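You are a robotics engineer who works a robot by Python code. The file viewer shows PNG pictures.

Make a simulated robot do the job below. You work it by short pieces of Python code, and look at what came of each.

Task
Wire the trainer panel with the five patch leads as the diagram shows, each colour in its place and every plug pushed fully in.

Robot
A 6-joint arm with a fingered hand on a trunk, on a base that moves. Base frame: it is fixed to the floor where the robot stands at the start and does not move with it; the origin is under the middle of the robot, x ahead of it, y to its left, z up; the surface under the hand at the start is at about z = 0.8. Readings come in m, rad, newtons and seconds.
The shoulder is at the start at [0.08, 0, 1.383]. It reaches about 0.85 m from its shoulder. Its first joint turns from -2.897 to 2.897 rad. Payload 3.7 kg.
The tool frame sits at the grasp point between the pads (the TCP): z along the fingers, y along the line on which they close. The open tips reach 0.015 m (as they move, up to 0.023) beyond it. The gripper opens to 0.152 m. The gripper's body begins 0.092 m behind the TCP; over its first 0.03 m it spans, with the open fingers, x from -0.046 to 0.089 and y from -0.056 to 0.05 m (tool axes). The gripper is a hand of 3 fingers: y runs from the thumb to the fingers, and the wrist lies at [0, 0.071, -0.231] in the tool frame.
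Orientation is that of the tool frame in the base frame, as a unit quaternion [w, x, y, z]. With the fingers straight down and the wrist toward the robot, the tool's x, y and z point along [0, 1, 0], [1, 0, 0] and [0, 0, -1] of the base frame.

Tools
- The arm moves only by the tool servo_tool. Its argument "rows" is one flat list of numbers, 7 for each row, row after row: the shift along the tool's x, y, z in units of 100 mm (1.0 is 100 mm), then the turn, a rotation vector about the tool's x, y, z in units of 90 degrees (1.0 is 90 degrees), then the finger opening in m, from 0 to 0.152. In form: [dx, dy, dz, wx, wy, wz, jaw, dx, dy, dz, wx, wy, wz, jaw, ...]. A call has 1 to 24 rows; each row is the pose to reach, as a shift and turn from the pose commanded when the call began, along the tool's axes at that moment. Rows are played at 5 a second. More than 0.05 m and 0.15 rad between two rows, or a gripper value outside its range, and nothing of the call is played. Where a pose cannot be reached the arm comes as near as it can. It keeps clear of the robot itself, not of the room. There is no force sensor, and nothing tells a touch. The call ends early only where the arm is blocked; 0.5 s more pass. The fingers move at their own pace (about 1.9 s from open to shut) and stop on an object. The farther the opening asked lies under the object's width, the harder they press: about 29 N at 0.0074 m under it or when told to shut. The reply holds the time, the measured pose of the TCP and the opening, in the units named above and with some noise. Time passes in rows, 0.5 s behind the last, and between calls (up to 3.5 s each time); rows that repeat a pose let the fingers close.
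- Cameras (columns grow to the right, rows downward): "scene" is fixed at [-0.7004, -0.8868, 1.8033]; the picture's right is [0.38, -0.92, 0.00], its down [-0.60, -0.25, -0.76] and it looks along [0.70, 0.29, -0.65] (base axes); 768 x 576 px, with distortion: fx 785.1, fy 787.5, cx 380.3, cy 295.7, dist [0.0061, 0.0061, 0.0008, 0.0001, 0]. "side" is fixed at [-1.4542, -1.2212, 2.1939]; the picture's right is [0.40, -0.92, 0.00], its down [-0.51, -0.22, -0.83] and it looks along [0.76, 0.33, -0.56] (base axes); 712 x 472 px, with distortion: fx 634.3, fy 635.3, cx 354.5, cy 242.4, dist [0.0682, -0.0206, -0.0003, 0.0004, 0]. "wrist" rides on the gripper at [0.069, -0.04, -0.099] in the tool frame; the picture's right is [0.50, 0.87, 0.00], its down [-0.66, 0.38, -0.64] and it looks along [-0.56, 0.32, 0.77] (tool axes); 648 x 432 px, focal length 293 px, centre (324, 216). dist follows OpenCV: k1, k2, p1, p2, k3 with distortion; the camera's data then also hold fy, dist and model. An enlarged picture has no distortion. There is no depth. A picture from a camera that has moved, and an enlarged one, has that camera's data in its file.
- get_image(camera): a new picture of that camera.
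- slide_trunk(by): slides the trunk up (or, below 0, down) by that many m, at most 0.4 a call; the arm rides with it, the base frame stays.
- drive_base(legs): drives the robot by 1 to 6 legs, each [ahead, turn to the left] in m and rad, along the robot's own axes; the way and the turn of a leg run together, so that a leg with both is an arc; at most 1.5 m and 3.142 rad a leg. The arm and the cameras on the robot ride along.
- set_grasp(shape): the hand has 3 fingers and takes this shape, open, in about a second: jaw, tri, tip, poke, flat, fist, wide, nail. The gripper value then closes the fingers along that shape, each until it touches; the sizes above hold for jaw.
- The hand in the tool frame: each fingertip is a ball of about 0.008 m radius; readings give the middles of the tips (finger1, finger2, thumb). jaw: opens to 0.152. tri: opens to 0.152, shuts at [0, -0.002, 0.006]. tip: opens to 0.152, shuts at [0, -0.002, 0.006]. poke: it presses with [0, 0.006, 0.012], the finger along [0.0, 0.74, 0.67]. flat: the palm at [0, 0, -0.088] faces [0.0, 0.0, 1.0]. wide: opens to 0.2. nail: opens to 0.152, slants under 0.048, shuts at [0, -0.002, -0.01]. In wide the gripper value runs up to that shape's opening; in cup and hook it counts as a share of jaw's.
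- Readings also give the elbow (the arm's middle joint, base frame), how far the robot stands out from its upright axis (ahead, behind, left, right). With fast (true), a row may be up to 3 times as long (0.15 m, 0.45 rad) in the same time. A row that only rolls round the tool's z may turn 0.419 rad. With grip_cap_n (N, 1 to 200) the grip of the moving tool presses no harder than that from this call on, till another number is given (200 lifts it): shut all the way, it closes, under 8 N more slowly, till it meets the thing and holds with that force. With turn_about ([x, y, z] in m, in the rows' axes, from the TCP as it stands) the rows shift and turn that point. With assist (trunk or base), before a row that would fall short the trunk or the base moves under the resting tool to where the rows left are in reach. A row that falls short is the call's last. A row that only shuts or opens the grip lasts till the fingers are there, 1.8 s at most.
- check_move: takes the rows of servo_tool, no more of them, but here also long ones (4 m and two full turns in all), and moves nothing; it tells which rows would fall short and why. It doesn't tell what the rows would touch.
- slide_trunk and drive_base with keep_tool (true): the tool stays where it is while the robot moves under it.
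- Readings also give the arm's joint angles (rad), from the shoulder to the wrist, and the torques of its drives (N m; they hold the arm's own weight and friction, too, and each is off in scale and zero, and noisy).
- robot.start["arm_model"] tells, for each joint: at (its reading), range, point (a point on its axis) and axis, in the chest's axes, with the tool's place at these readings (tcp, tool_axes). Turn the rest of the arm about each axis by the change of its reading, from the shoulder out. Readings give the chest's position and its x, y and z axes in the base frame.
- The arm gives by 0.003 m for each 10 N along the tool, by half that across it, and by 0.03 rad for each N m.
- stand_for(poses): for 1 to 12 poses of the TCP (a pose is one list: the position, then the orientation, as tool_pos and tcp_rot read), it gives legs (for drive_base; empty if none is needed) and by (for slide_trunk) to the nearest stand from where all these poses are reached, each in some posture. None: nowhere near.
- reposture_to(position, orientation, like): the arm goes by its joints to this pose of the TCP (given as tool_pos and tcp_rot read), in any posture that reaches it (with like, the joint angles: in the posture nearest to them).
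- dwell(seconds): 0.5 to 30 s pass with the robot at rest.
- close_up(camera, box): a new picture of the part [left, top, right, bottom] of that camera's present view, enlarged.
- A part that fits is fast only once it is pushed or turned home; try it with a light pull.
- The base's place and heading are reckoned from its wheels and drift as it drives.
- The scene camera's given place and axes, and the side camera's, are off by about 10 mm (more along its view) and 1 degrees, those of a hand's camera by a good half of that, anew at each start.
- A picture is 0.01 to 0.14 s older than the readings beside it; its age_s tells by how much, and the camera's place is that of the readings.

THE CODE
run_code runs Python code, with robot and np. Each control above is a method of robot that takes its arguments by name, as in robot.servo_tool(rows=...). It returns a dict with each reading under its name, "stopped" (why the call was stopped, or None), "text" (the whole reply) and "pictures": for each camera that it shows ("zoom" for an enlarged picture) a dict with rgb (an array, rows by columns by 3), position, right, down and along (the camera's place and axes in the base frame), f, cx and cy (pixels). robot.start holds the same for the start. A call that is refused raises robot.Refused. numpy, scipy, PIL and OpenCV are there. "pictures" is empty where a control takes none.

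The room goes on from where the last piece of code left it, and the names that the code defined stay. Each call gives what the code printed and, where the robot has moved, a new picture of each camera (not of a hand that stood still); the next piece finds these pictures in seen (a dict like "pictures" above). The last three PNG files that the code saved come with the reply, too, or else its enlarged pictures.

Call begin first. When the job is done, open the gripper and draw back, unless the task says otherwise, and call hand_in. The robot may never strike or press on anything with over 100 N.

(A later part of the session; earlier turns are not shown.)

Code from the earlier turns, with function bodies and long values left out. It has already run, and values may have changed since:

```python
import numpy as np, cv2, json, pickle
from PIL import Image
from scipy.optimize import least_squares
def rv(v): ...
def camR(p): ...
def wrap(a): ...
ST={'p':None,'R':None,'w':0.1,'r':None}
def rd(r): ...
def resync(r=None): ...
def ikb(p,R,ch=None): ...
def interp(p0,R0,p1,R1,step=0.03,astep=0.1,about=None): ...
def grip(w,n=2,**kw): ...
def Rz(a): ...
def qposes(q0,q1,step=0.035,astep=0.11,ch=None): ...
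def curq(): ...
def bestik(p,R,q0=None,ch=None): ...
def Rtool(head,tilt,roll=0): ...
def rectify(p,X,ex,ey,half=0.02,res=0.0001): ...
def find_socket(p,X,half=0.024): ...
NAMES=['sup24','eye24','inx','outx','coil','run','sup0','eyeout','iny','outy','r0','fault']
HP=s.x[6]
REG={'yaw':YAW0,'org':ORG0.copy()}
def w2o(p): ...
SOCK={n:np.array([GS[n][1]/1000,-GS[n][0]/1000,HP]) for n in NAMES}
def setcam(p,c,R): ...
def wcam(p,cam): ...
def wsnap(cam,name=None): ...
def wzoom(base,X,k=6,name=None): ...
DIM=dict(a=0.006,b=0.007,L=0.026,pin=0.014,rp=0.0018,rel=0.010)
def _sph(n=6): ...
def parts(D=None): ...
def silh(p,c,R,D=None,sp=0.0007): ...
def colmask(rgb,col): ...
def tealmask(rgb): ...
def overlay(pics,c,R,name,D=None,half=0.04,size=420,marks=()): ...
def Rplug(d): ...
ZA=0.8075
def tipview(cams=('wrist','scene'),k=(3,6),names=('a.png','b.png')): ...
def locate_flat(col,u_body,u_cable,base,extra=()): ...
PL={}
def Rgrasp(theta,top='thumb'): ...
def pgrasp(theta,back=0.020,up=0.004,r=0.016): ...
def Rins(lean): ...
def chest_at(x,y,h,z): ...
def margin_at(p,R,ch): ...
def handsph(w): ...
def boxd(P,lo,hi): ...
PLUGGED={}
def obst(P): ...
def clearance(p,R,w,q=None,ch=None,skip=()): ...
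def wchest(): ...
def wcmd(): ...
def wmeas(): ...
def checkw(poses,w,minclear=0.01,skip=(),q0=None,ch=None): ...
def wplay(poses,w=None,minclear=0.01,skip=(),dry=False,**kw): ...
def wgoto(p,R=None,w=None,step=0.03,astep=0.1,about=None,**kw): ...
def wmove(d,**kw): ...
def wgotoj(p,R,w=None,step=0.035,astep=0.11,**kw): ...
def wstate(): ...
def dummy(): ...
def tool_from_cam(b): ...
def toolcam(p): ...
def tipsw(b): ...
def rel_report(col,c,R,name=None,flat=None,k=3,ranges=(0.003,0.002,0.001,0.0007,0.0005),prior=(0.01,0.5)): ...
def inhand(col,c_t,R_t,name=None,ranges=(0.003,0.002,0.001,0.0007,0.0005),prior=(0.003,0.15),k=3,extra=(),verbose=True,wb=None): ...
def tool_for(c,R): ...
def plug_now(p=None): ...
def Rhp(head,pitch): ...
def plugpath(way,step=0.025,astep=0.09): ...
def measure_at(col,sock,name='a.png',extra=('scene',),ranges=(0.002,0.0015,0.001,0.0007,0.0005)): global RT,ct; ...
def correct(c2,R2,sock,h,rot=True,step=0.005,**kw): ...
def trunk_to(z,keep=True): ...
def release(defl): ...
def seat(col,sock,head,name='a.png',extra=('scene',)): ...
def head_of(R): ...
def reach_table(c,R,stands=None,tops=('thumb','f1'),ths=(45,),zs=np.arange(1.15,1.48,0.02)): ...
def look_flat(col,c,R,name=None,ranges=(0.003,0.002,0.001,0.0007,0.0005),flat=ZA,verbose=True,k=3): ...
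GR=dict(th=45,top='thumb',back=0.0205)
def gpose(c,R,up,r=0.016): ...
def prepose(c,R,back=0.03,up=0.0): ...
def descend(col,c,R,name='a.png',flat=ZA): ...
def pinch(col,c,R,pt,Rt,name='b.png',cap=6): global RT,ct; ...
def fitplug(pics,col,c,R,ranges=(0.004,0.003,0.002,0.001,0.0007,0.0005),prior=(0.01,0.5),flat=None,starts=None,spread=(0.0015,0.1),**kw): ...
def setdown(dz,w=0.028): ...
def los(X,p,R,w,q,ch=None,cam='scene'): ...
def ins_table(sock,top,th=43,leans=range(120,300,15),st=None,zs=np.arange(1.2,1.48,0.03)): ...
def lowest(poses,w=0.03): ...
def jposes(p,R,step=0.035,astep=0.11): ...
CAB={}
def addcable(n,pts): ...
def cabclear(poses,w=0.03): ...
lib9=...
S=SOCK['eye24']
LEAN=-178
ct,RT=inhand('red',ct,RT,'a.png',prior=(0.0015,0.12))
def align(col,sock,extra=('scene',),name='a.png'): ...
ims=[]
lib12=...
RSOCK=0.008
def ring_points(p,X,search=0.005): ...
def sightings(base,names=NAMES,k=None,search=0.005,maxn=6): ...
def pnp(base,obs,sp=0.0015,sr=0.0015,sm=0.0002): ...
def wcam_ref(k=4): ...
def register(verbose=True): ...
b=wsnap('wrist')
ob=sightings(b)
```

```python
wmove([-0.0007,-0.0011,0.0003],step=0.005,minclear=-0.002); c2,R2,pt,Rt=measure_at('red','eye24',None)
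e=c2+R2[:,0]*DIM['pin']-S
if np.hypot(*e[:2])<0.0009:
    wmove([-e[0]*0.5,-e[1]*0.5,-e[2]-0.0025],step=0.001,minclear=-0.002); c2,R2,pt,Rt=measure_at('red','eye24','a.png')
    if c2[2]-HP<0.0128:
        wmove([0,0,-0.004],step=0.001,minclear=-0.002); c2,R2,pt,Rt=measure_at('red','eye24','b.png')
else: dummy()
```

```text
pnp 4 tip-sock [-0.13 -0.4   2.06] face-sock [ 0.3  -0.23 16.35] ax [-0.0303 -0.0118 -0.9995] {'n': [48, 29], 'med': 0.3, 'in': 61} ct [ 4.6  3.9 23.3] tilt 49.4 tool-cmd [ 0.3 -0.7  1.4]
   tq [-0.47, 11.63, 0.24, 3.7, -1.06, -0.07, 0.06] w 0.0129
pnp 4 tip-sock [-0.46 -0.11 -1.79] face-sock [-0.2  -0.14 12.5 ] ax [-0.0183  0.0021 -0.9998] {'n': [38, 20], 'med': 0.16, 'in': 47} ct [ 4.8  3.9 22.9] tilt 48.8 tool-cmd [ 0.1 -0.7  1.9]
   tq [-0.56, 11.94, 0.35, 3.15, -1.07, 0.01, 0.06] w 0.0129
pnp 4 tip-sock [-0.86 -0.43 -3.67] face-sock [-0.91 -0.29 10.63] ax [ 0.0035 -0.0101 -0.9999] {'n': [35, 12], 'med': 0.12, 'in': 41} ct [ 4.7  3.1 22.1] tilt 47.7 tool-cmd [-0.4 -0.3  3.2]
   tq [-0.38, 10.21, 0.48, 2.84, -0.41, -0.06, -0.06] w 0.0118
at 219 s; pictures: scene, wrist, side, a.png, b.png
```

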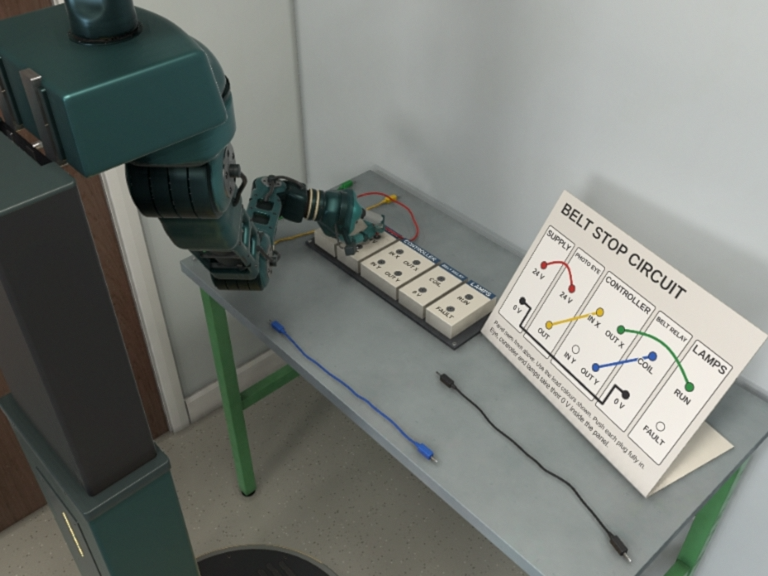

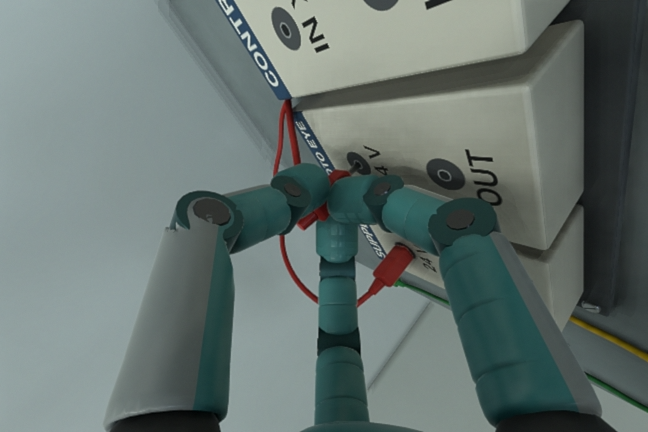

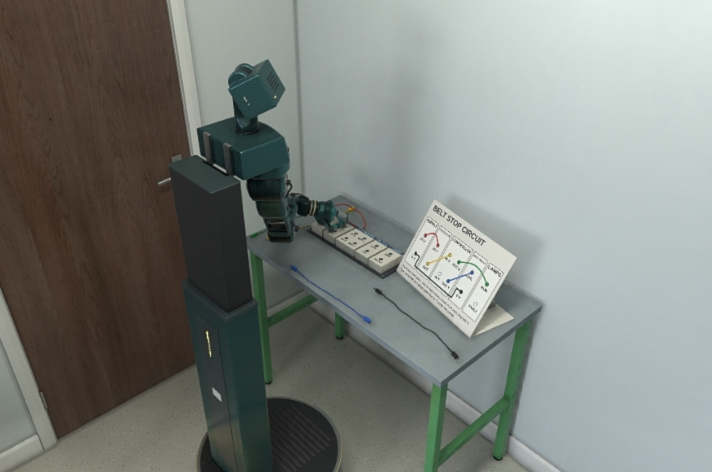

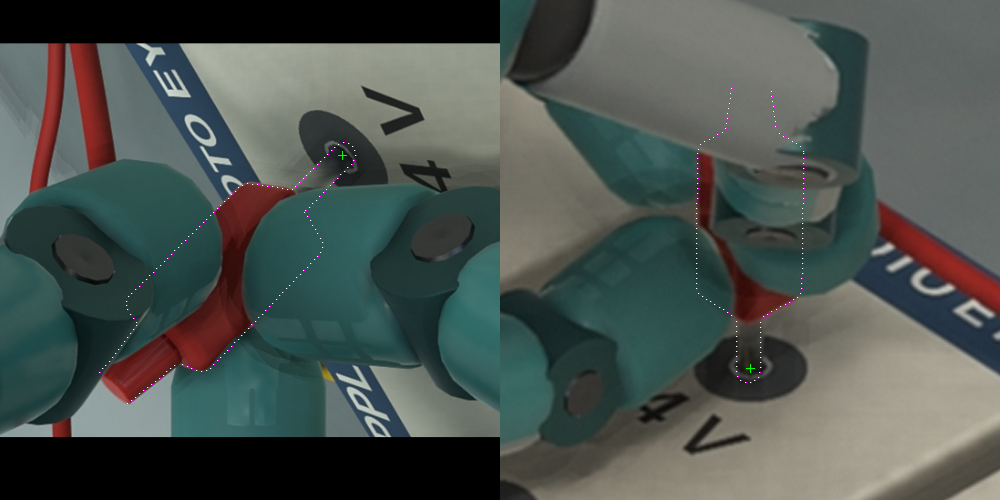

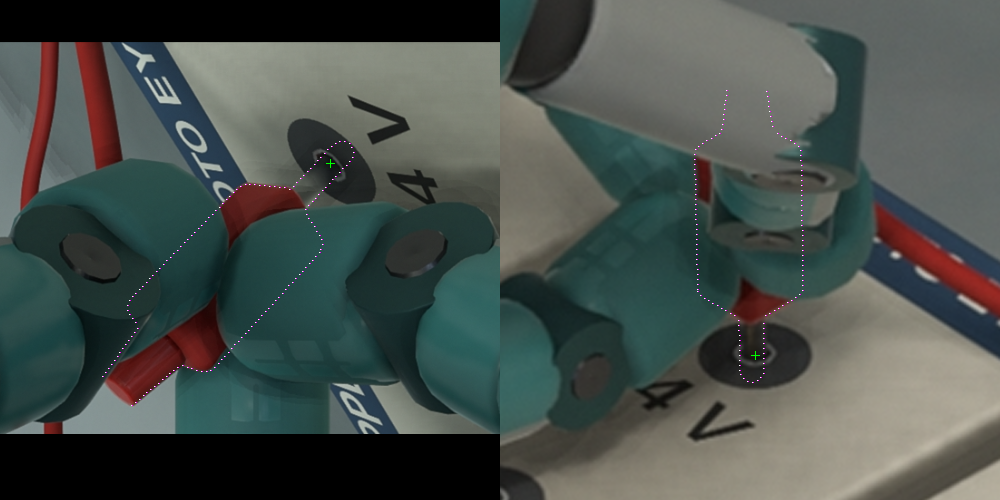

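```python
def push_home(col,sock,c2,pt,extra=('scene',),name='a.png',maxdefl=0.014,cap=20):
    S=SOCK[sock]; ct0=ct.copy(); grip(0.0,2,grip_cap_n=cap); last=c2[2]
    for i in range(12):
        e=c2-S; defl=pt[2]-wcmd()[0][2]
        if e[2]<0.0009 and defl>0.0085 and last-c2[2]<0.0003: print('home'); break
        if defl>maxdefl or (ct0-ct)@RT[:,0]>0.004: print('limit',defl); break
        last=c2[2]
        wmove([-0.7*np.clip(e[0],-0.001,0.001),-0.7*np.clip(e[1],-0.001,0.001),-0.003 if defl<0.008 else -0.002],step=0.001,minclear=-0.03)
        c2,R2,pt,Rt=measure_at(col,sock,name,extra)
    return c2,R2,pt,Rt
c2,R2,pt,Rt=push_home('red','eye24',c2,pt); wstate()
```

```text
pnp 4 tip-sock [-0.03  0.01 -6.88] face-sock [-0.09  0.04  7.42] ax [ 0.0044 -0.0021 -1.    ] {'n': [36, 9], 'med': 0.14, 'in': 44} ct [ 4.   2.9 22.5] tilt 47.6 tool-cmd [-0.9 -0.3  2.7]
   tq [0.48, 11.43, 0.57, 2.54, -0.69, 0.14, 0.05] w 0.0119
pnp 4 tip-sock [-0.17 -0.03 -8.21] face-sock [-0.1   0.03  6.09] ax [-0.0051 -0.0043 -1.    ] {'n': [35, 10], 'med': 0.17, 'in': 42} ct [ 4.   2.9 22.2] tilt 48.3 tool-cmd [-0.8 -0.3  4.1]
   tq [0.13, 8.9, 0.38, 1.53, -0.03, 0.03, -0.16] w 0.0119
pnp 4 tip-sock [-0.21  0.02 -8.8 ] face-sock [-0.34  0.08  5.5 ] ax [ 0.0087 -0.0042 -1.    ] {'n': [33, 8], 'med': 0.15, 'in': 40} ct [ 3.9  2.7 22.1] tilt 47.6 tool-cmd [-1.2 -0.1  6.3]
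   tq [-0.45, 9.11, 0.44, 1.03, 0.39, 0.19, -0.2] w 0.0119
pnp 4 tip-sock [-0.33 -0.07 -9.69] face-sock [-0.41  0.09  4.61] ax [ 0.0061 -0.0112 -0.9999] {'n': [32, 7], 'med': 0.11, 'in': 38} ct [ 4.   2.4 21.8] tilt 48.0 tool-cmd [-1.4  0.2  8.1]
   tq [-0.11, 7.75, 0.59, -0.14, 1.02, 0.34, -0.31] w 0.0119
pnp 4 tip-sock [ -0.97  -0.46 -13.74] face-sock [-0.65 -0.24  0.55] ax [-0.0221 -0.0156 -0.9996] {'n': [32, 8], 'med': 0.13, 'in': 39} ct [ 4.4  2.7 21.7] tilt 49.4 tool-cmd [-1.5 -0.1  6.5]
   tq [0.11, 8.42, 0.45, 1.72, 0.42, 0.12, -0.2] w 0.0119
pnp 4 tip-sock [ -0.9   -0.46 -13.83] face-sock [-0.54 -0.19  0.46] ax [-0.025  -0.0192 -0.9995] {'n': [32, 7], 'med': 0.18, 'in': 38} ct [ 4.2  2.6 21.6] tilt 49.9 tool-cmd [-2.  -0.2  9. ]
   tq [0.28, 7.18, 0.14, 0.19, 1.32, 0.5, -0.34] w 0.012
home
t 225.7 p [ 0.036  -0.0718  0.8599] w 0.012 tips [[-0.0008, -0.0009, -0.0021], [-0.0109, 0.0074, 0.0047], [0.0, -0.0127, 0.0053]] q [-0.784, 0.524, 0.0, 0.899, -1.333, -1.398, -0.747] chest z 1.336
at 226 s; pictures: scene, wrist, side, a.png
```

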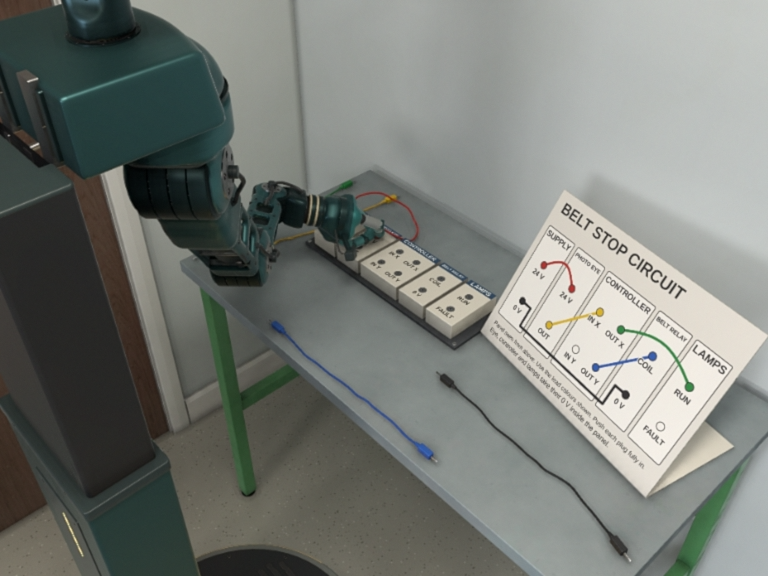

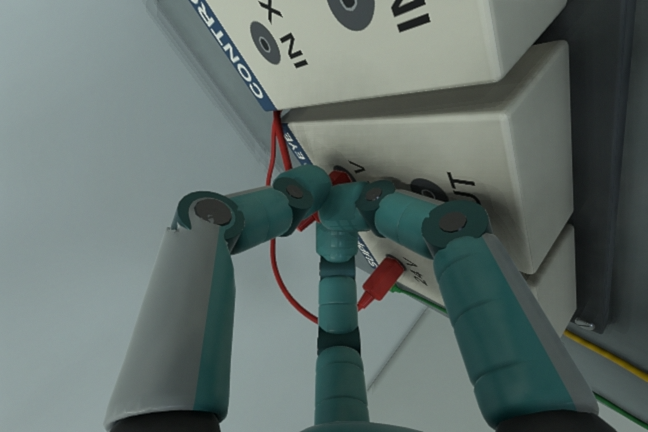

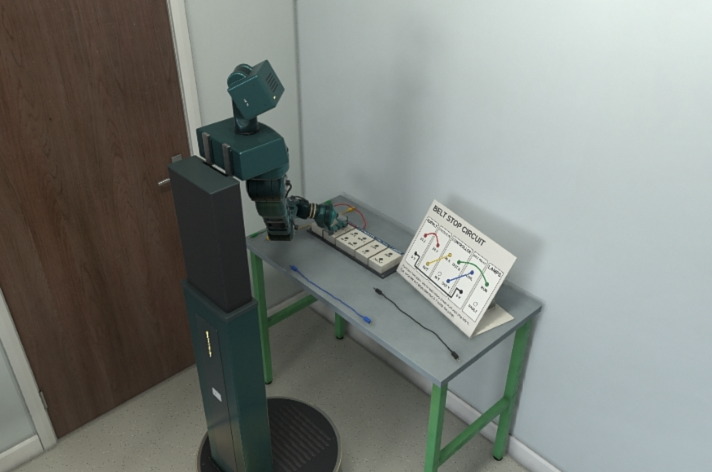

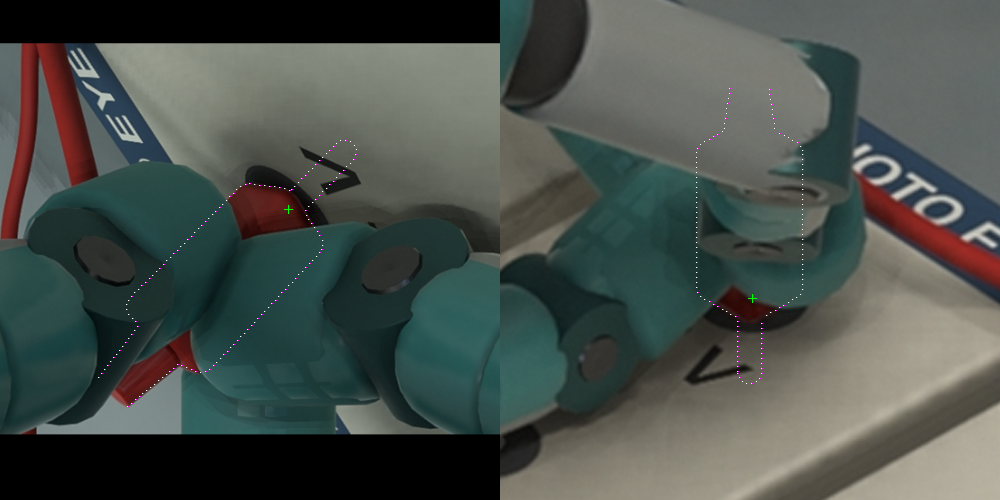

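```python
release(0.009); PLUGGED['eye24']='red'; wstate()
seat('red','eye24',LEAN)
```

```text
t 229.8 p [-0.0118 -0.0695  0.9071] w 0.0306 tips [[0.0193, 0.0108, 0.0053], [-0.0204, 0.0102, 0.006], [0.0001, -0.0231, 0.0052]] q [-0.867, 0.382, 0.0, 1.332, -1.302, -1.555, -1.019] chest z 1.3351
seat eye24 [-0.15 -0.14  0.54] [-0.0239 -0.0064 -0.9997] {'n': [110, 95], 'med': 0.33, 'in': 185} pnp 3
at 230 s; pictures: scene, wrist, side, a.png
```

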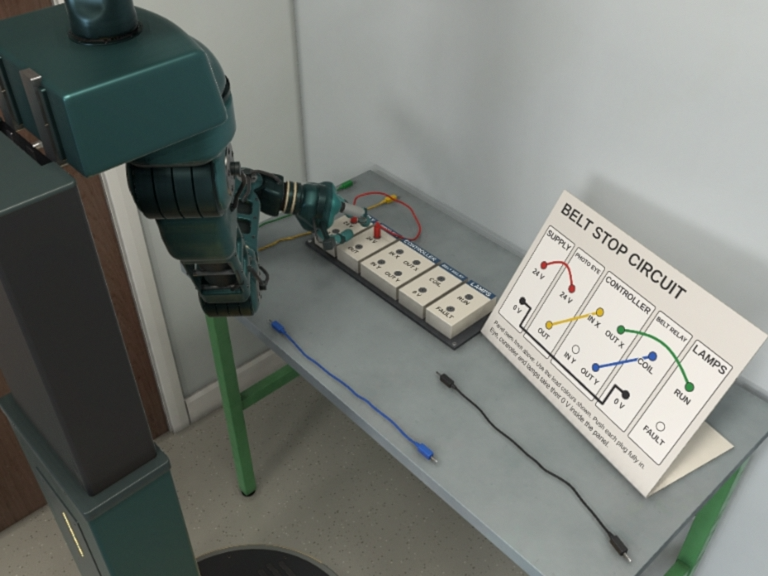

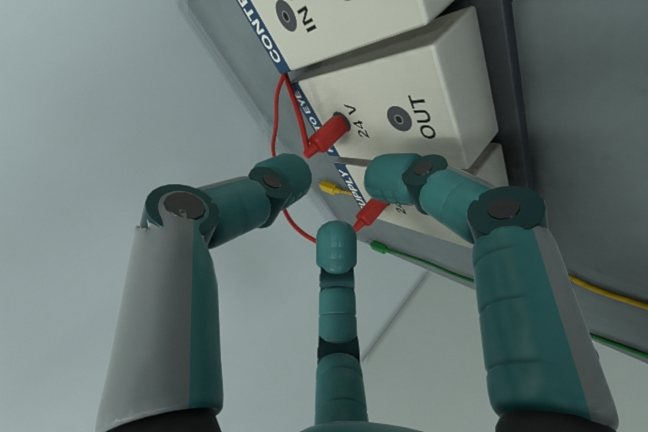

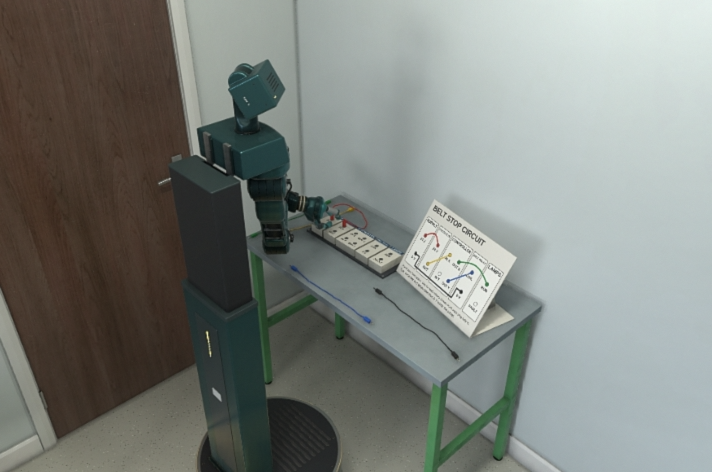

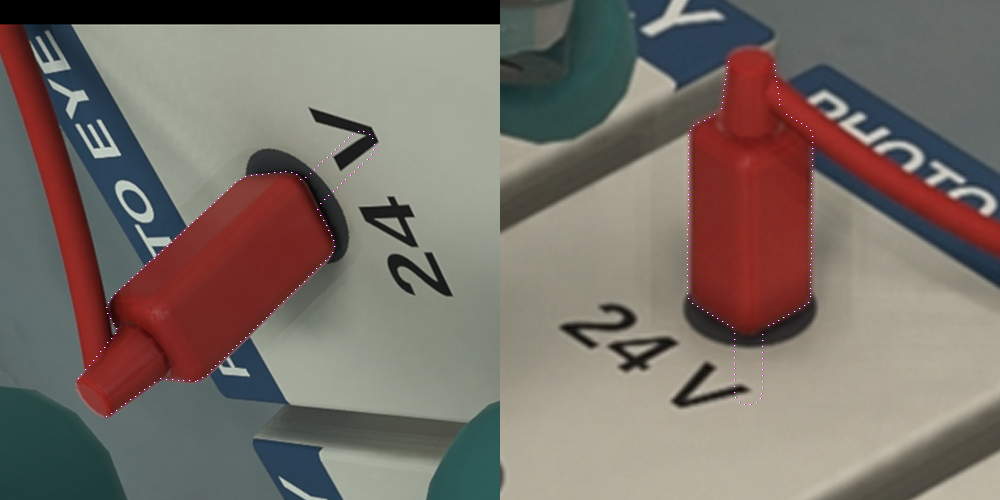

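```python
wmove([-0.06,0,0.04]); trunk_to(1.40)
CAB.clear(); addcable('red',[(0.05,0,0.88),(0.06,0,0.91),(0.10,-0.02,0.90),(0.15,-0.07,0.86),(0.14,-0.11,0.83),(0.09,-0.10,0.85),(0.05,-0.073,0.88)])
sb=wsnap('scene')
for n,col,u,v in [('green1','green',(204,254),(216,249)),('green2','green',(346,185),(335,190)),('yel2','yellow',(390,199),(379,204))]:
    c,R,info,pics=locate_flat(col,u,v,sb); print(n,c,head_of(R),info,PL[n][0])
sts=[(-0.555,y,0) for y in(-0.05,-0.10,-0.15,-0.2)]
for n in('yel2','green2'):
    print(n); reach_table(*PL[n],sts,zs=np.arange(1.10,1.48,0.03),ths=(43,))
for x,y,h in [(-0.13,0.08,90),(-0.13,0.04,90),(-0.13,-0.33,-90),(-0.13,-0.38,-100)]:
    print(x,y,h); reach_table(np.array([x,y,ZA]),Rhp(h,0),sts,zs=np.arange(1.15,1.48,0.04),ths=(43,))
z=wzoom(sb,[0.1,0.05,0.83],3,'a.png')
```

```text
green1 [-0.2359  0.1635  0.8075] 175.17617881955096 {'n': [0], 'med': 9, 'in': 0} [-0.2348  0.1634  0.8075]
green2 [0.1821 0.1638 0.8075] 0.24131464634732427 {'n': [134], 'med': 0.26, 'in': 108} [0.1821 0.164  0.8075]
yel2 [0.2158 0.0487 0.8075] -7.36224228400886 {'n': [116], 'med': 0.28, 'in': 90} [0.2157 0.0487 0.8075]
yel2
[-0.56 -0.05  0.  ] thumb43 0.64@1.22 (0.0126, 'f2mid', 'table') | f143 0.47@1.22 (0.0126, 'thmid', 'table')
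[-0.56 -0.1   0.  ] thumb43 0.67@1.19 (0.0126, 'f2mid', 'table') | f143 0.52@1.19 (0.0126, 'thmid', 'table')
[-0.56 -0.15  0.  ] thumb43 0.68@1.16 (0.0126, 'f2mid', 'table') | f143 0.47@1.16 (0.0126, 'thmid', 'table')
[-0.56 -0.2   0.  ] thumb43 0.65@1.10 (0.0126, 'f2mid', 'table') | f143 0.42@1.10 (0.0126, 'thmid', 'table')
green2
[-0.56 -0.05  0.  ] thumb43 0.63@1.25 (0.0127, 'f1mid', 'table') | f143 0.51@1.22 (0.0127, 'f2mid', 'table')
[-0.56 -0.1   0.  ] thumb43 0.61@1.19 (0.0127, 'f1mid', 'table') | f143 0.48@1.19 (0.0127, 'f2mid', 'table')
[-0.56 -0.15  0.  ] thumb43 0.61@1.16 (0.0127, 'f1mid', 'table') | f143 0.43@1.13 (0.0127, 'f2mid', 'table')
[-0.56 -0.2   0.  ] thumb43 0.49@1.10 (0.0127, 'f1mid', 'table') | f143 0.17@1.10 (0.0127, 'f2mid', 'table')
-0.13 0.08 90
[-0.56 -0.05  0.  ] thumb43 0.13@1.39 (0.0127, 'f2mid', 'table') | f143 -0.06@1.43 (0.0127, 'thmid', 'table')
[-0.56 -0.1   0.  ] thumb43 0.26@1.39 (0.0127, 'f2mid', 'table') | f143 -0.03@1.43 (0.0127, 'thmid', 'table')
[-0.56 -0.15  0.  ] thumb43 0.40@1.39 (0.0127, 'f2mid', 'table') | f143 0.02@1.43 (0.0127, 'thmid', 'table')
[-0.56 -0.2   0.  ] thumb43 0.54@1.39 (0.0127, 'f2mid', 'table') | f143 0.10@1.43 (0.0127, 'thmid', 'table')
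-0.13 0.04 90
[-0.56 -0.05  0.  ] thumb43 0.04@1.39 (0.0127, 'f2mid', 'table') | f143 -0.07@1.43 (0.0127, 'thmid', 'table')
[-0.56 -0.1   0.  ] thumb43 0.16@1.39 (0.0127, 'f2mid', 'table') | f143 -0.05@1.43 (0.0127, 'thmid', 'table')
[-0.56 -0.15  0.  ] thumb43 0.28@1.39 (0.0127, 'f2mid', 'table') | f143 -0.02@1.43 (0.0127, 'thmid', 'table')
[-0.56 -0.2   0.  ] thumb43 0.42@1.39 (0.0127, 'f2mid', 'table') | f143 0.04@1.43 (0.0127, 'thmid', 'table')
-0.13 -0.33 -90
[-0.56 -0.05  0.  ] thumb43 0.54@1.39 (0.0127, 'f2mid', 'table') | f143 0.94@1.43 (0.0127, 'thmid', 'table')
[-0.56 -0.1   0.  ] thumb43 0.40@1.39 (0.0127, 'f2mid', 'table') | f143 0.77@1.39 (0.0127, 'thmid', 'table')
[-0.56 -0.15  0.  ] thumb43 0.26@1.39 (0.0127, 'f2mid', 'table') | f143 0.64@1.35 (0.0127, 'thmid', 'table')
[-0.56 -0.2   0.  ] thumb43 0.13@1.39 (0.0127, 'f2mid', 'table') | f143 0.53@1.31 (0.0127, 'thmid', 'table')
-0.13 -0.38 -100
[-0.56 -0.05  0.  ] thumb43 0.48@1.35 (0.0127, 'f2mid', 'table') | f143 0.85@1.39 (0.0127, 'thmid', 'table')
[-0.56 -0.1   0.  ] thumb43 0.35@1.35 (0.0127, 'f2mid', 'table') | f143 0.73@1.35 (0.0127, 'thmid', 'table')
[-0.56 -0.15  0.  ] thumb43 0.24@1.39 (0.0127, 'f2mid', 'table') | f143 0.60@1.31 (0.0127, 'thmid', 'table')
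[-0.56 -0.2   0.  ] thumb43 0.14@1.39 (0.0127, 'f2mid', 'table') | f143 0.50@1.31 (0.0127, 'thmid', 'table')
at 233 s; pictures: scene, wrist, side, a.png
```

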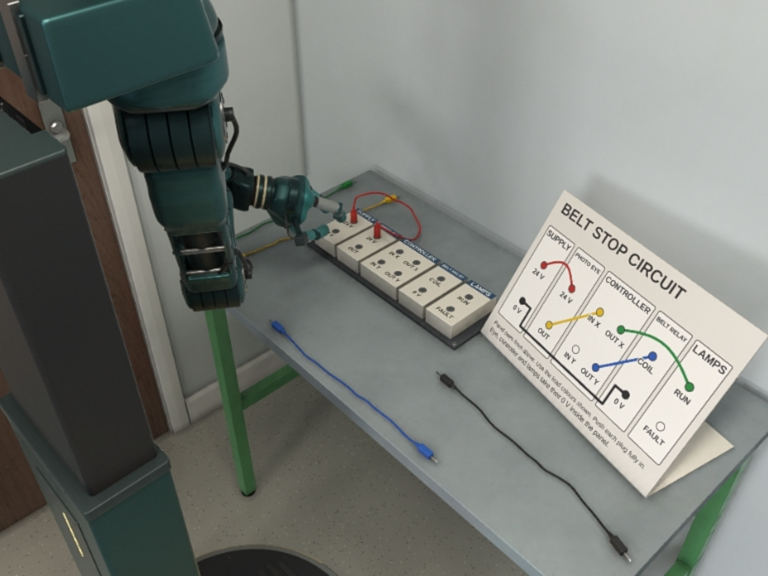

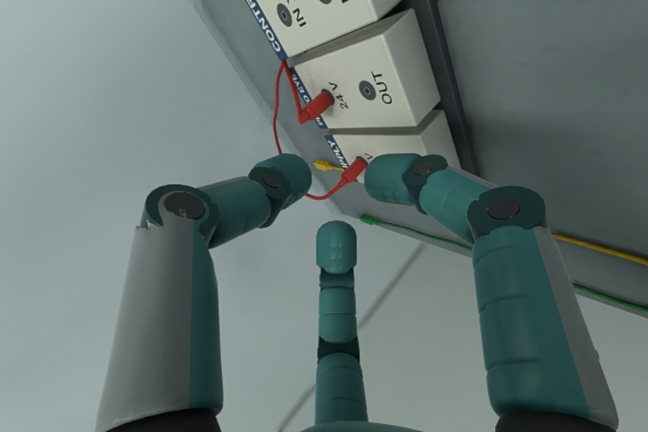

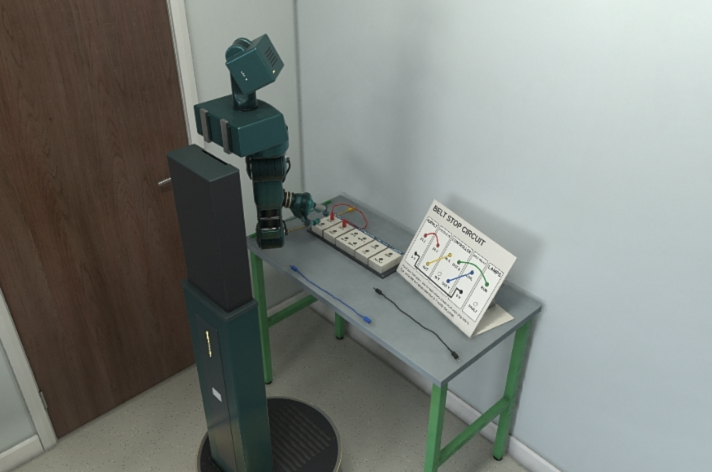

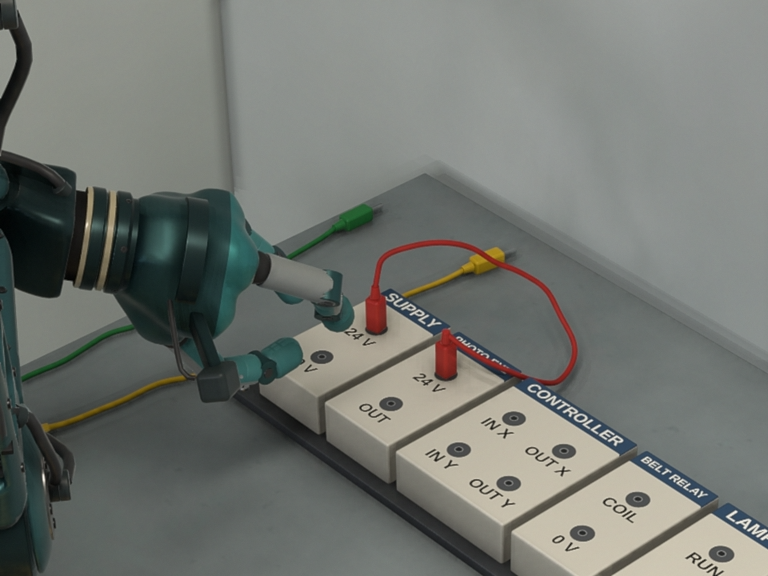

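```python
def route_check(way,top,th,st,zs,w=0.0):
    """way: plug poses; zs: trunk height for each leg; tracks both wrist branches"""
    ctt=-Rgrasp(th,top).T@pgrasp(th,0.0205,0.003); RTT=Rgrasp(th,top).T; old=TOPF[0]; TOPF[0]={'thumb':'th'}.get(top,top)
    T=[(np.array(c)-R@RTT.T@ctt,R@RTT.T) for c,R in way]
    for q,m,sl in ikb(*T[0],chest_at(*st,zs[0])):
        if m<0: continue
        print(top,'start',np.round(q,2),round(m,2))
        for i in range(len(T)-1):
            ch=chest_at(*st,zs[i]); poses=[T[i]]+interp(*T[i],*T[i+1],0.02,0.08,about=ctt)
            s=ikb(*T[i],ch)
            if not s: print('   ',i,'reach at start'); break
            q=min(s,key=lambda a:np.abs(a[0]-q).sum())[0]
            c=checkw(poses,w,q0=q,ch=ch,skip=('tip','dip'))
            if 'q' not in c: print('   ',i,c); break
            q=c['q']; print('   ',i,zs[i],'m',c['margin'],'sl',c['slack'],'j',c['jump'],c['clear'],np.round(q,1),cabclear(poses,0.02))
    TOPF[0]=old
c,R=PL['yel2']
way=[(c,R),([0.20,0.06,0.88],Rhp(-7,5)),([0.10,0.09,0.98],Rhp(-25,20)),([0.0,0.04,1.02],Rhp(-55,30)),([-0.10,-0.08,0.97],Rhp(-85,30)),([-0.13,-0.2,0.88],Rhp(-90,25)),([-0.13,-0.37,0.87],Rhp(-90,25)),([-0.05,-0.2,0.92],Rhp(-135,60)),(SOCK['inx']+[0,0,0.05],Rhp(-175,90)),(SOCK['inx']-[0,0,0.01],Rhp(-175,90))]
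for top in('thumb','f1'): route_check(way,top,43,(-0.555,-0.12,0),[1.2,1.2,1.33,1.42,1.42,1.42,1.42,1.42,1.40])
dummy()
```

```text
thumb start [-0.4   0.68  0.    0.97  1.92  0.56  1.23] 0.4
    0 1.2 m 0.16 sl 0.039 j 0.17 (0.0133, 'f2mid', 'table') [-0.4  0.7  0.   1.2  2.4  0.8  0.7] (0.032, 'palm', 'red')
    1 1.2 m -0.6 sl 0.075 j 0.11 (0.0615, 'thpip', 'wall') [-0.6  0.9  0.   1.4  2.3  1.6  0.7] (0.042, 'f1pip', 'red')
    2 1.33 m -1.0 sl 0.079 j 0.09 (0.138, 'f1mid', 'plug_sup24') [-0.6  0.8  0.   1.5  2.1  2.   1. ] (0.106, 'f1tip', 'red')
    3 1.42 m -1.15 sl 0.097 j 0.04 (0.1574, 'f2mid', 'plug_sup24') [-0.4  0.4  0.   1.7  2.1  2.1  1.4] (0.129, 'f2tip', 'red')
    4 1.42 m -1.15 sl 0.129 j 0.04 (0.0858, 'f2mid', 'panel') [-0.2  0.2  0.   1.6  2.1  1.8  1.5] (0.144, 'f2pip', 'red')
    5 1.42 m -0.87 sl 0.117 j 0.05 (0.0783, 'f2mid', 'panel') [0.3 0.2 0.  1.5 2.2 1.4 1.3] (0.152, 'f2pip', 'red')
    6 1.42 m -1.17 sl 0.113 j 0.08 (0.0782, 'f2mid', 'panel') [0.2 0.4 0.  1.5 2.8 2.1 2. ] (0.153, 'f1tip', 'red')
    7 1.42 m -1.17 sl 0.113 j 6.26 (0.0485, 'thpip', 'panel') [ 0.1  0.3  0.   1.5 -3.1  1.7  3. ] (0.052, 'f1tip', 'red')
    8 1.4 m -0.77 sl 0.088 j 0.06 (-0.0115, 'thpip', 'panel') [ 0.1  0.3  0.   1.3 -3.1  1.5  3. ] (0.028, 'f1dip', 'red')
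thumb start [-0.4   0.68  0.    0.97 -1.22 -0.56 -1.91] 0.93
    0 1.2 m 0.59 sl 0.039 j 0.17 (0.0133, 'f2mid', 'table') [-0.4  0.7  0.   1.2 -0.8 -0.8 -2.4] (0.032, 'palm', 'red')
    1 1.2 m 0.45 sl 0.075 j 0.11 (0.0615, 'thpip', 'wall') [-0.6  0.9  0.   1.4 -0.9 -1.6 -2.5] (0.042, 'f1pip', 'red')
    2 1.33 m 0.05 sl 0.079 j 0.09 (0.138, 'f1mid', 'plug_sup24') [-0.6  0.8  0.   1.5 -1.  -2.  -2.2] (0.106, 'f1tip', 'red')
    3 1.42 m -0.11 sl 0.097 j 0.04 (0.1574, 'f2mid', 'plug_sup24') [-0.4  0.4  0.   1.7 -1.1 -2.1 -1.8] (0.129, 'f2tip', 'red')
    4 1.42 m -0.11 sl 0.129 j 0.04 (0.0858, 'f2mid', 'panel') [-0.2  0.2  0.   1.6 -1.  -1.8 -1.6] (0.144, 'f2pip', 'red')
    5 1.42 m 0.18 sl 0.117 j 0.05 (0.0783, 'f2mid', 'panel') [ 0.3  0.2  0.   1.5 -1.  -1.4 -1.8] (0.152, 'f2pip', 'red')
    6 1.42 m -0.12 sl 0.113 j 0.08 (0.0782, 'f2mid', 'panel') [ 0.2  0.4  0.   1.5 -0.4 -2.1 -1.2] (0.153, 'f1tip', 'red')
    7 1.42 m -0.12 sl 0.113 j 0.09 (0.0485, 'thpip', 'panel') [ 0.1  0.3  0.   1.5  0.  -1.7 -0.2] (0.052, 'f1tip', 'red')
    8 1.4 m 0.28 sl 0.088 j 0.06 (-0.0115, 'thpip', 'panel') [ 0.1  0.3  0.   1.3  0.  -1.5 -0.2] (0.028, 'f1dip', 'red')
f1 start [-0.23  0.88  0.    0.84  0.46 -1.22  1.12] 0.79
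    0 1.2 m 0.51 sl 0.027 j 0.08 (0.0133, 'thmid', 'table') [-0.2  1.   0.   1.   0.5 -1.5  1.3] (0.031, 'neck', 'red')
    1 1.2 m 0.11 sl 0.044 j 0.09 (0.0615, 'f1pip', 'wall') [-0.4  1.   0.   1.3  0.4 -1.9  2. ] (0.042, 'f2pip', 'red')
    2 1.33 m 0.1 sl 0.078 j 0.1 (0.131, 'cam', 'wall') [-0.3  0.7  0.   1.8  0.3 -1.9  2.5] (0.106, 'f2tip', 'red')
    3 1.42 m 0.32 sl 0.148 j 0.06 (0.1574, 'thmid', 'plug_sup24') [-0.2  0.2  0.   2.1  0.1 -1.6  2.7] (0.129, 'thtip', 'red')
    4 1.42 m 0.32 sl 0.2 j 0.04 (0.0858, 'thmid', 'panel') [ 0.1 -0.   0.   1.9  0.1 -1.3  2.4] (0.144, 'thpip', 'red')
    5 1.42 m 0.58 sl 0.147 j 0.07 (0.0783, 'thmid', 'panel') [ 0.6  0.2  0.   1.7  0.4 -1.4  1.9] (0.152, 'thpip', 'red')
    6 1.42 m -0.13 sl 0.147 j 6.18 (0.0782, 'thmid', 'panel') [ 0.3  0.1  0.   1.9  0.3 -1.1 -3.1] (0.153, 'f2tip', 'red')
    7 1.42 m -0.13 sl 0.116 j 0.25 (0.0485, 'f1pip', 'panel') [-0.1  0.1  0.   1.5 -1.1 -0.7 -1.2] (0.052, 'f2tip', 'red')
    8 1.4 m 0.98 sl 0.085 j 0.1 (-0.0115, 'f1pip', 'panel') [-0.1  0.1  0.   1.3 -1.3 -0.6 -1. ] (0.028, 'f2dip', 'red')
at 233 s; pictures: z.png
```

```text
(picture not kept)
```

```python
QT=[1.35,0.3,0,1.7,0,-1.85,0]
def tuck():
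    trunk_to(1.46,keep=False); P=qposes(curq(),QT,ch=wchest()); c=checkw(P,0.03,minclear=0.04); print(c,cabclear(P))
    assert c['ok'] and cabclear(P)[0]>0.02
    wplay(P,0.03)
def shift_base(x,y,h=0):
    c0,C0=wchest(); h0=np.radians(head_of(C0)); d=np.array([x,y])-c0[:2]; L=np.linalg.norm(d); a=np.arctan2(d[1],d[0])
    if d[1]<0: a=wrap(a+np.pi); L=-L
    r=rd(robot.drive_base(legs=[[0,float(wrap(a-h0))],[float(L),0],[0,float(wrap(np.radians(h)-a))]])); resync(); print(r['stopped'],wchest()[0],head_of(wchest()[1]))
tuck(); shift_base(-0.555,-0.12)
print(wgotoj([-0.07,-0.17,0.99],Rtool(-10,25,70),w=0.12,minclear=0.03)); register(); print(wchest()[0],head_of(wchest()[1])); dummy()
```

```text
None resync
{'ok': True, 'margin': 0.16, 'slack': 0.104, 'jump': 0.08, 'clear': (0.0508, 'f2tip', 'card'), 'q': array([ 1.3505,  0.3001,  0.    ,  1.6999, -0.    , -1.85  , -0.0004])} (0.14, 'f1tip', 'red')
None [-0.5577 -0.1167  1.4571] 3.168662280780429
{'ok': True, 'margin': 0.11, 'slack': 0.158, 'jump': 0.07, 'clear': (0.12, 'thtip', 'panel'), 'q': array([ 0.3853,  0.1621,  0.    ,  1.8617,  0.7072, -1.8947,  1.1974])}
register 7 [-2.2896  8.1318  0.    ] 0.2699994357142577 res 0.17053404759229118
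register 7 [-0.0007  0.0002  0.    ] 0.0002568653495148491 res 0.17030459037634116
[-0.5559 -0.1218  1.4571] 2.9037795858379862
at 254 s; pictures: scene, wrist, side, z.png
```

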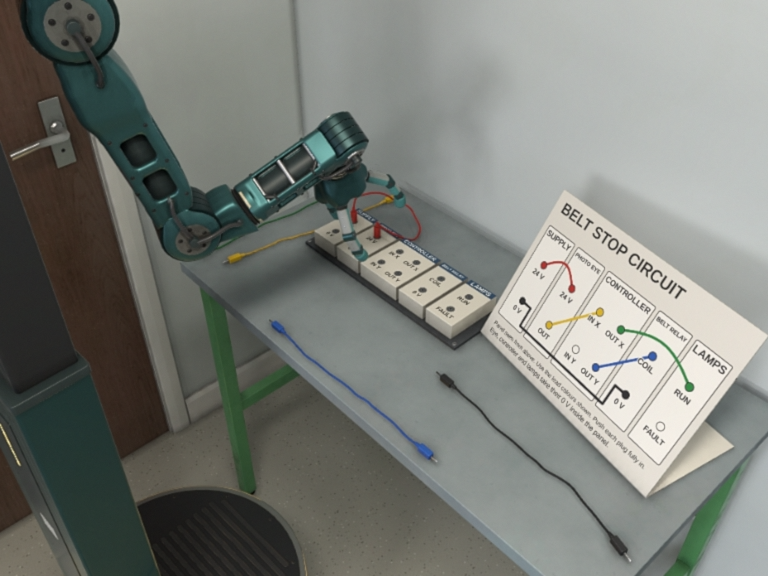

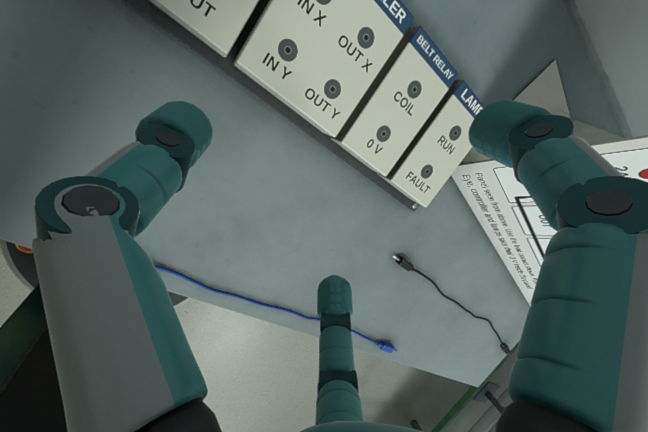

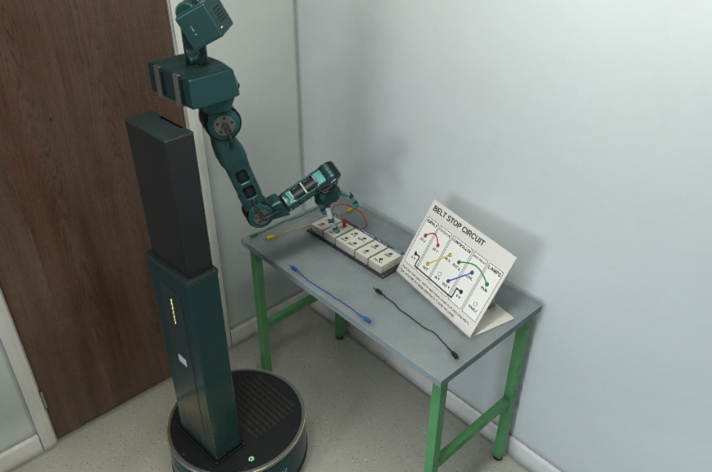

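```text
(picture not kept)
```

```python
def jposes(p,R,like=None,step=0.035,astep=0.11):
    s=bestik(np.array(p,float),R,q0=None if like is None else np.array(like),ch=wchest())
    if s is None: raise RuntimeError('no ik')
    poses=qposes(curq(),s[0],step,astep,ch=wchest()); poses[-1]=(np.array(p,float),R); return poses
def jgo(p,R,w,like=None,minclear=0.03,mincab=0.015):
    P=jposes(p,R,like); cc=cabclear(P,max(w,ST['w'])); print('cable',cc,'lowest %.3f'%lowest(P,w))
    assert cc[0]>mincab
    print(wplay(P,w,minclear=minclear))
GR.update(top='thumb',th=44,dyaw=0,back=0.0205); c,R=PL['yel2']
p,Rg=prepose(c,R,0.03,0.005)
grip(0.03,1,grip_cap_n=5)
jgo([0.02,0.09,1.0],Rhp(-15,15)@Rgrasp(44),0.03,like=[-0.6,0.6,0,1.4,-1,-1.3,-2.2])
trunk_to(1.27); print(wgoto(p+[-0.06,0.02,0.09],Rg)); trunk_to(1.19)
P=interp(*wcmd(),p,Rg,0.015); print(cabclear(P)); print(wplay(P,minclear=0.005))
c,R,pt,Rt=look_flat('yellow',c,R,'a.png',ranges=(0.005,0.004,0.003,0.002,0.001,0.0007,0.0005))
```

```text
cable (0.07, 'thtip', 'red') lowest 0.958
{'ok': True, 'margin': 0.14, 'slack': 0.101, 'jump': 0.1, 'clear': (0.0945, 'thtip', 'plug_sup24'), 'q': array([-0.6047,  0.3529,  0.    ,  1.4202, -1.0104, -1.0655, -2.0469])}
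{'ok': True, 'margin': 0.49, 'slack': 0.116, 'jump': 0.16, 'clear': (0.0573, 'f1mid', 'plug_sup24'), 'q': array([-0.4656,  0.4713,  0.    ,  1.5072, -0.9653, -0.8091, -2.2797])}
(0.023, 'f1pip', 'red')
{'ok': True, 'margin': 0.5, 'slack': 0.072, 'jump': 0.07, 'clear': (0.0229, 'f1tip', 'table'), 'q': array([-0.3709,  0.6061,  0.    ,  1.2302, -1.0114, -0.6561, -2.1759])}
plug [0.2155 0.0495 0.8074] head -8.3 up [-0.001 -0.001  1.   ] {'n': [119], 'med': 0.16, 'in': 117} tips [[-45.8, -19.1, 27.3], [-46.9, 21.2, 26.8], [-20.8, 2.1, 51.6]]
at 273 s; pictures: scene, wrist, side, a.png
```

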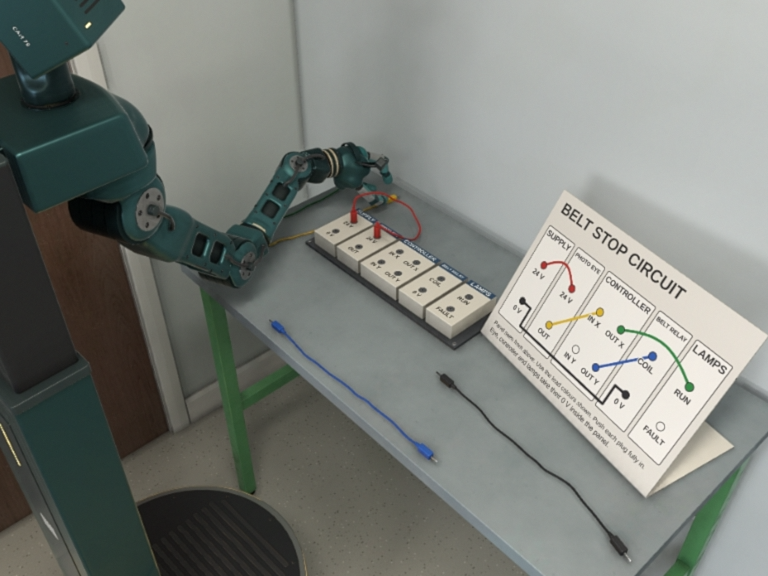

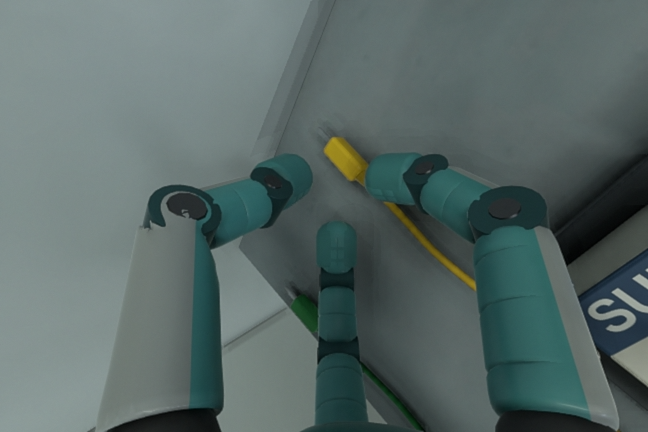

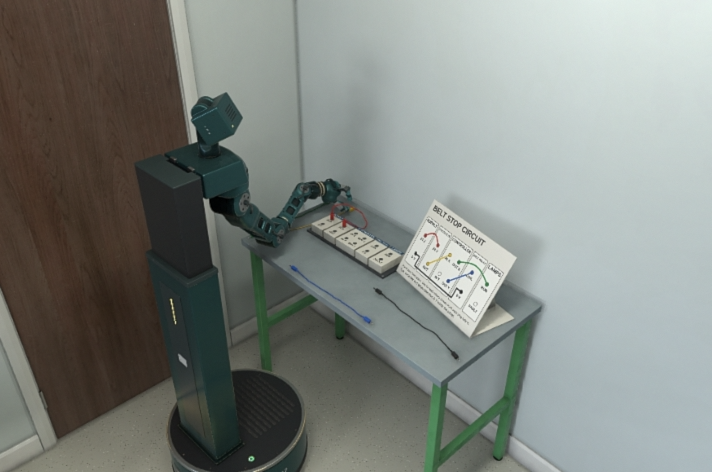

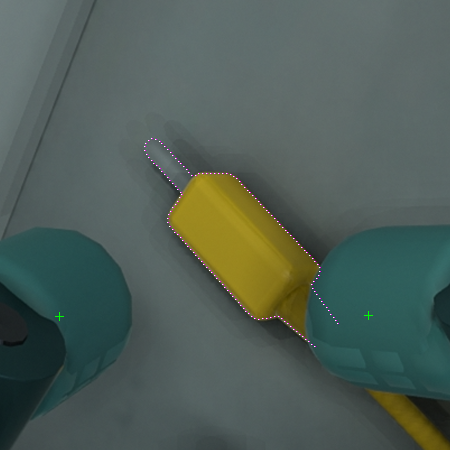

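```python
lib9=lib9.replace("'wall':0.27-P[:,0]","'wall':0.255-P[:,0]"); exec(lib9); open('lib9.py','w').write(lib9)
def centred(c,R,pt,Rt):
    tp=[R.T@(pt+Rt@np.array(t)-c) for t in ST['r']['fingertips']]; s=sorted(tp,key=lambda a:a[2])[:2]
    return abs(s[0][1]+s[1][1])<0.003
c,R,pt,Rt=descend('yellow',c,R)
if centred(c,R,pt,Rt): pinch('yellow',c,R,pt,Rt,cap=7); wstate()
```

```text
plug [0.2155 0.0495 0.8075] head -8.3 up [-0.001 -0.001  1.   ] {'n': [119], 'med': 0.17, 'in': 114} tips [[-45.8, -19.1, 27.3], [-46.9, 21.2, 26.8], [-20.8, 2.1, 51.6]]
plug [0.216  0.0477 0.8079] head -8.3 up [ 0.    -0.001  1.   ] {'n': [127], 'med': 0.28, 'in': 113} tips [[-21.4, -17.6, 12.8], [-21.0, 18.1, 11.7], [1.6, 0.9, 34.6]]
plug [0.215  0.049  0.8078] head -8.3 up [-0.001 -0.001  1.   ] {'n': [142], 'med': 0.35, 'in': 135} tips [[-22.7, -18.9, 4.0], [-22.3, 16.8, 2.9], [0.2, -0.3, 25.8]]
plug [0.214  0.0476 0.808 ] head -8.3 up [-0.001 -0.001  1.   ] {'n': [88], 'med': 0.28, 'in': 84} tips [[-20.7, -13.6, 2.0], [-20.6, 14.5, 2.4], [-2.6, 0.9, 20.6]]
in hand c [ 1.1 -5.2 21.5] ax [ 0.0022 -0.6614  0.75  ] tilt from z 41.4 tip [  1.1 -14.6  32.2] {'n': [53], 'med': 0.16, 'in': 50} w 0.0078
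  tips in plug frame mm [[-20.5, -11.2, 1.9], [-20.3, 12.9, 1.5], [-13.6, 1.0, 12.4]]
t 280.1 p [0.1953 0.0508 0.8322] w 0.0078 tips [[0.0123, 0.0071, 0.005], [-0.0118, 0.0069, 0.0051], [0.0003, -0.0055, 0.0031]] q [-0.356, 0.668, 0.0, 1.058, -1.148, -0.604, -2.012] chest z 1.1894
at 280 s; pictures: scene, wrist, side, a.png, b.png
```

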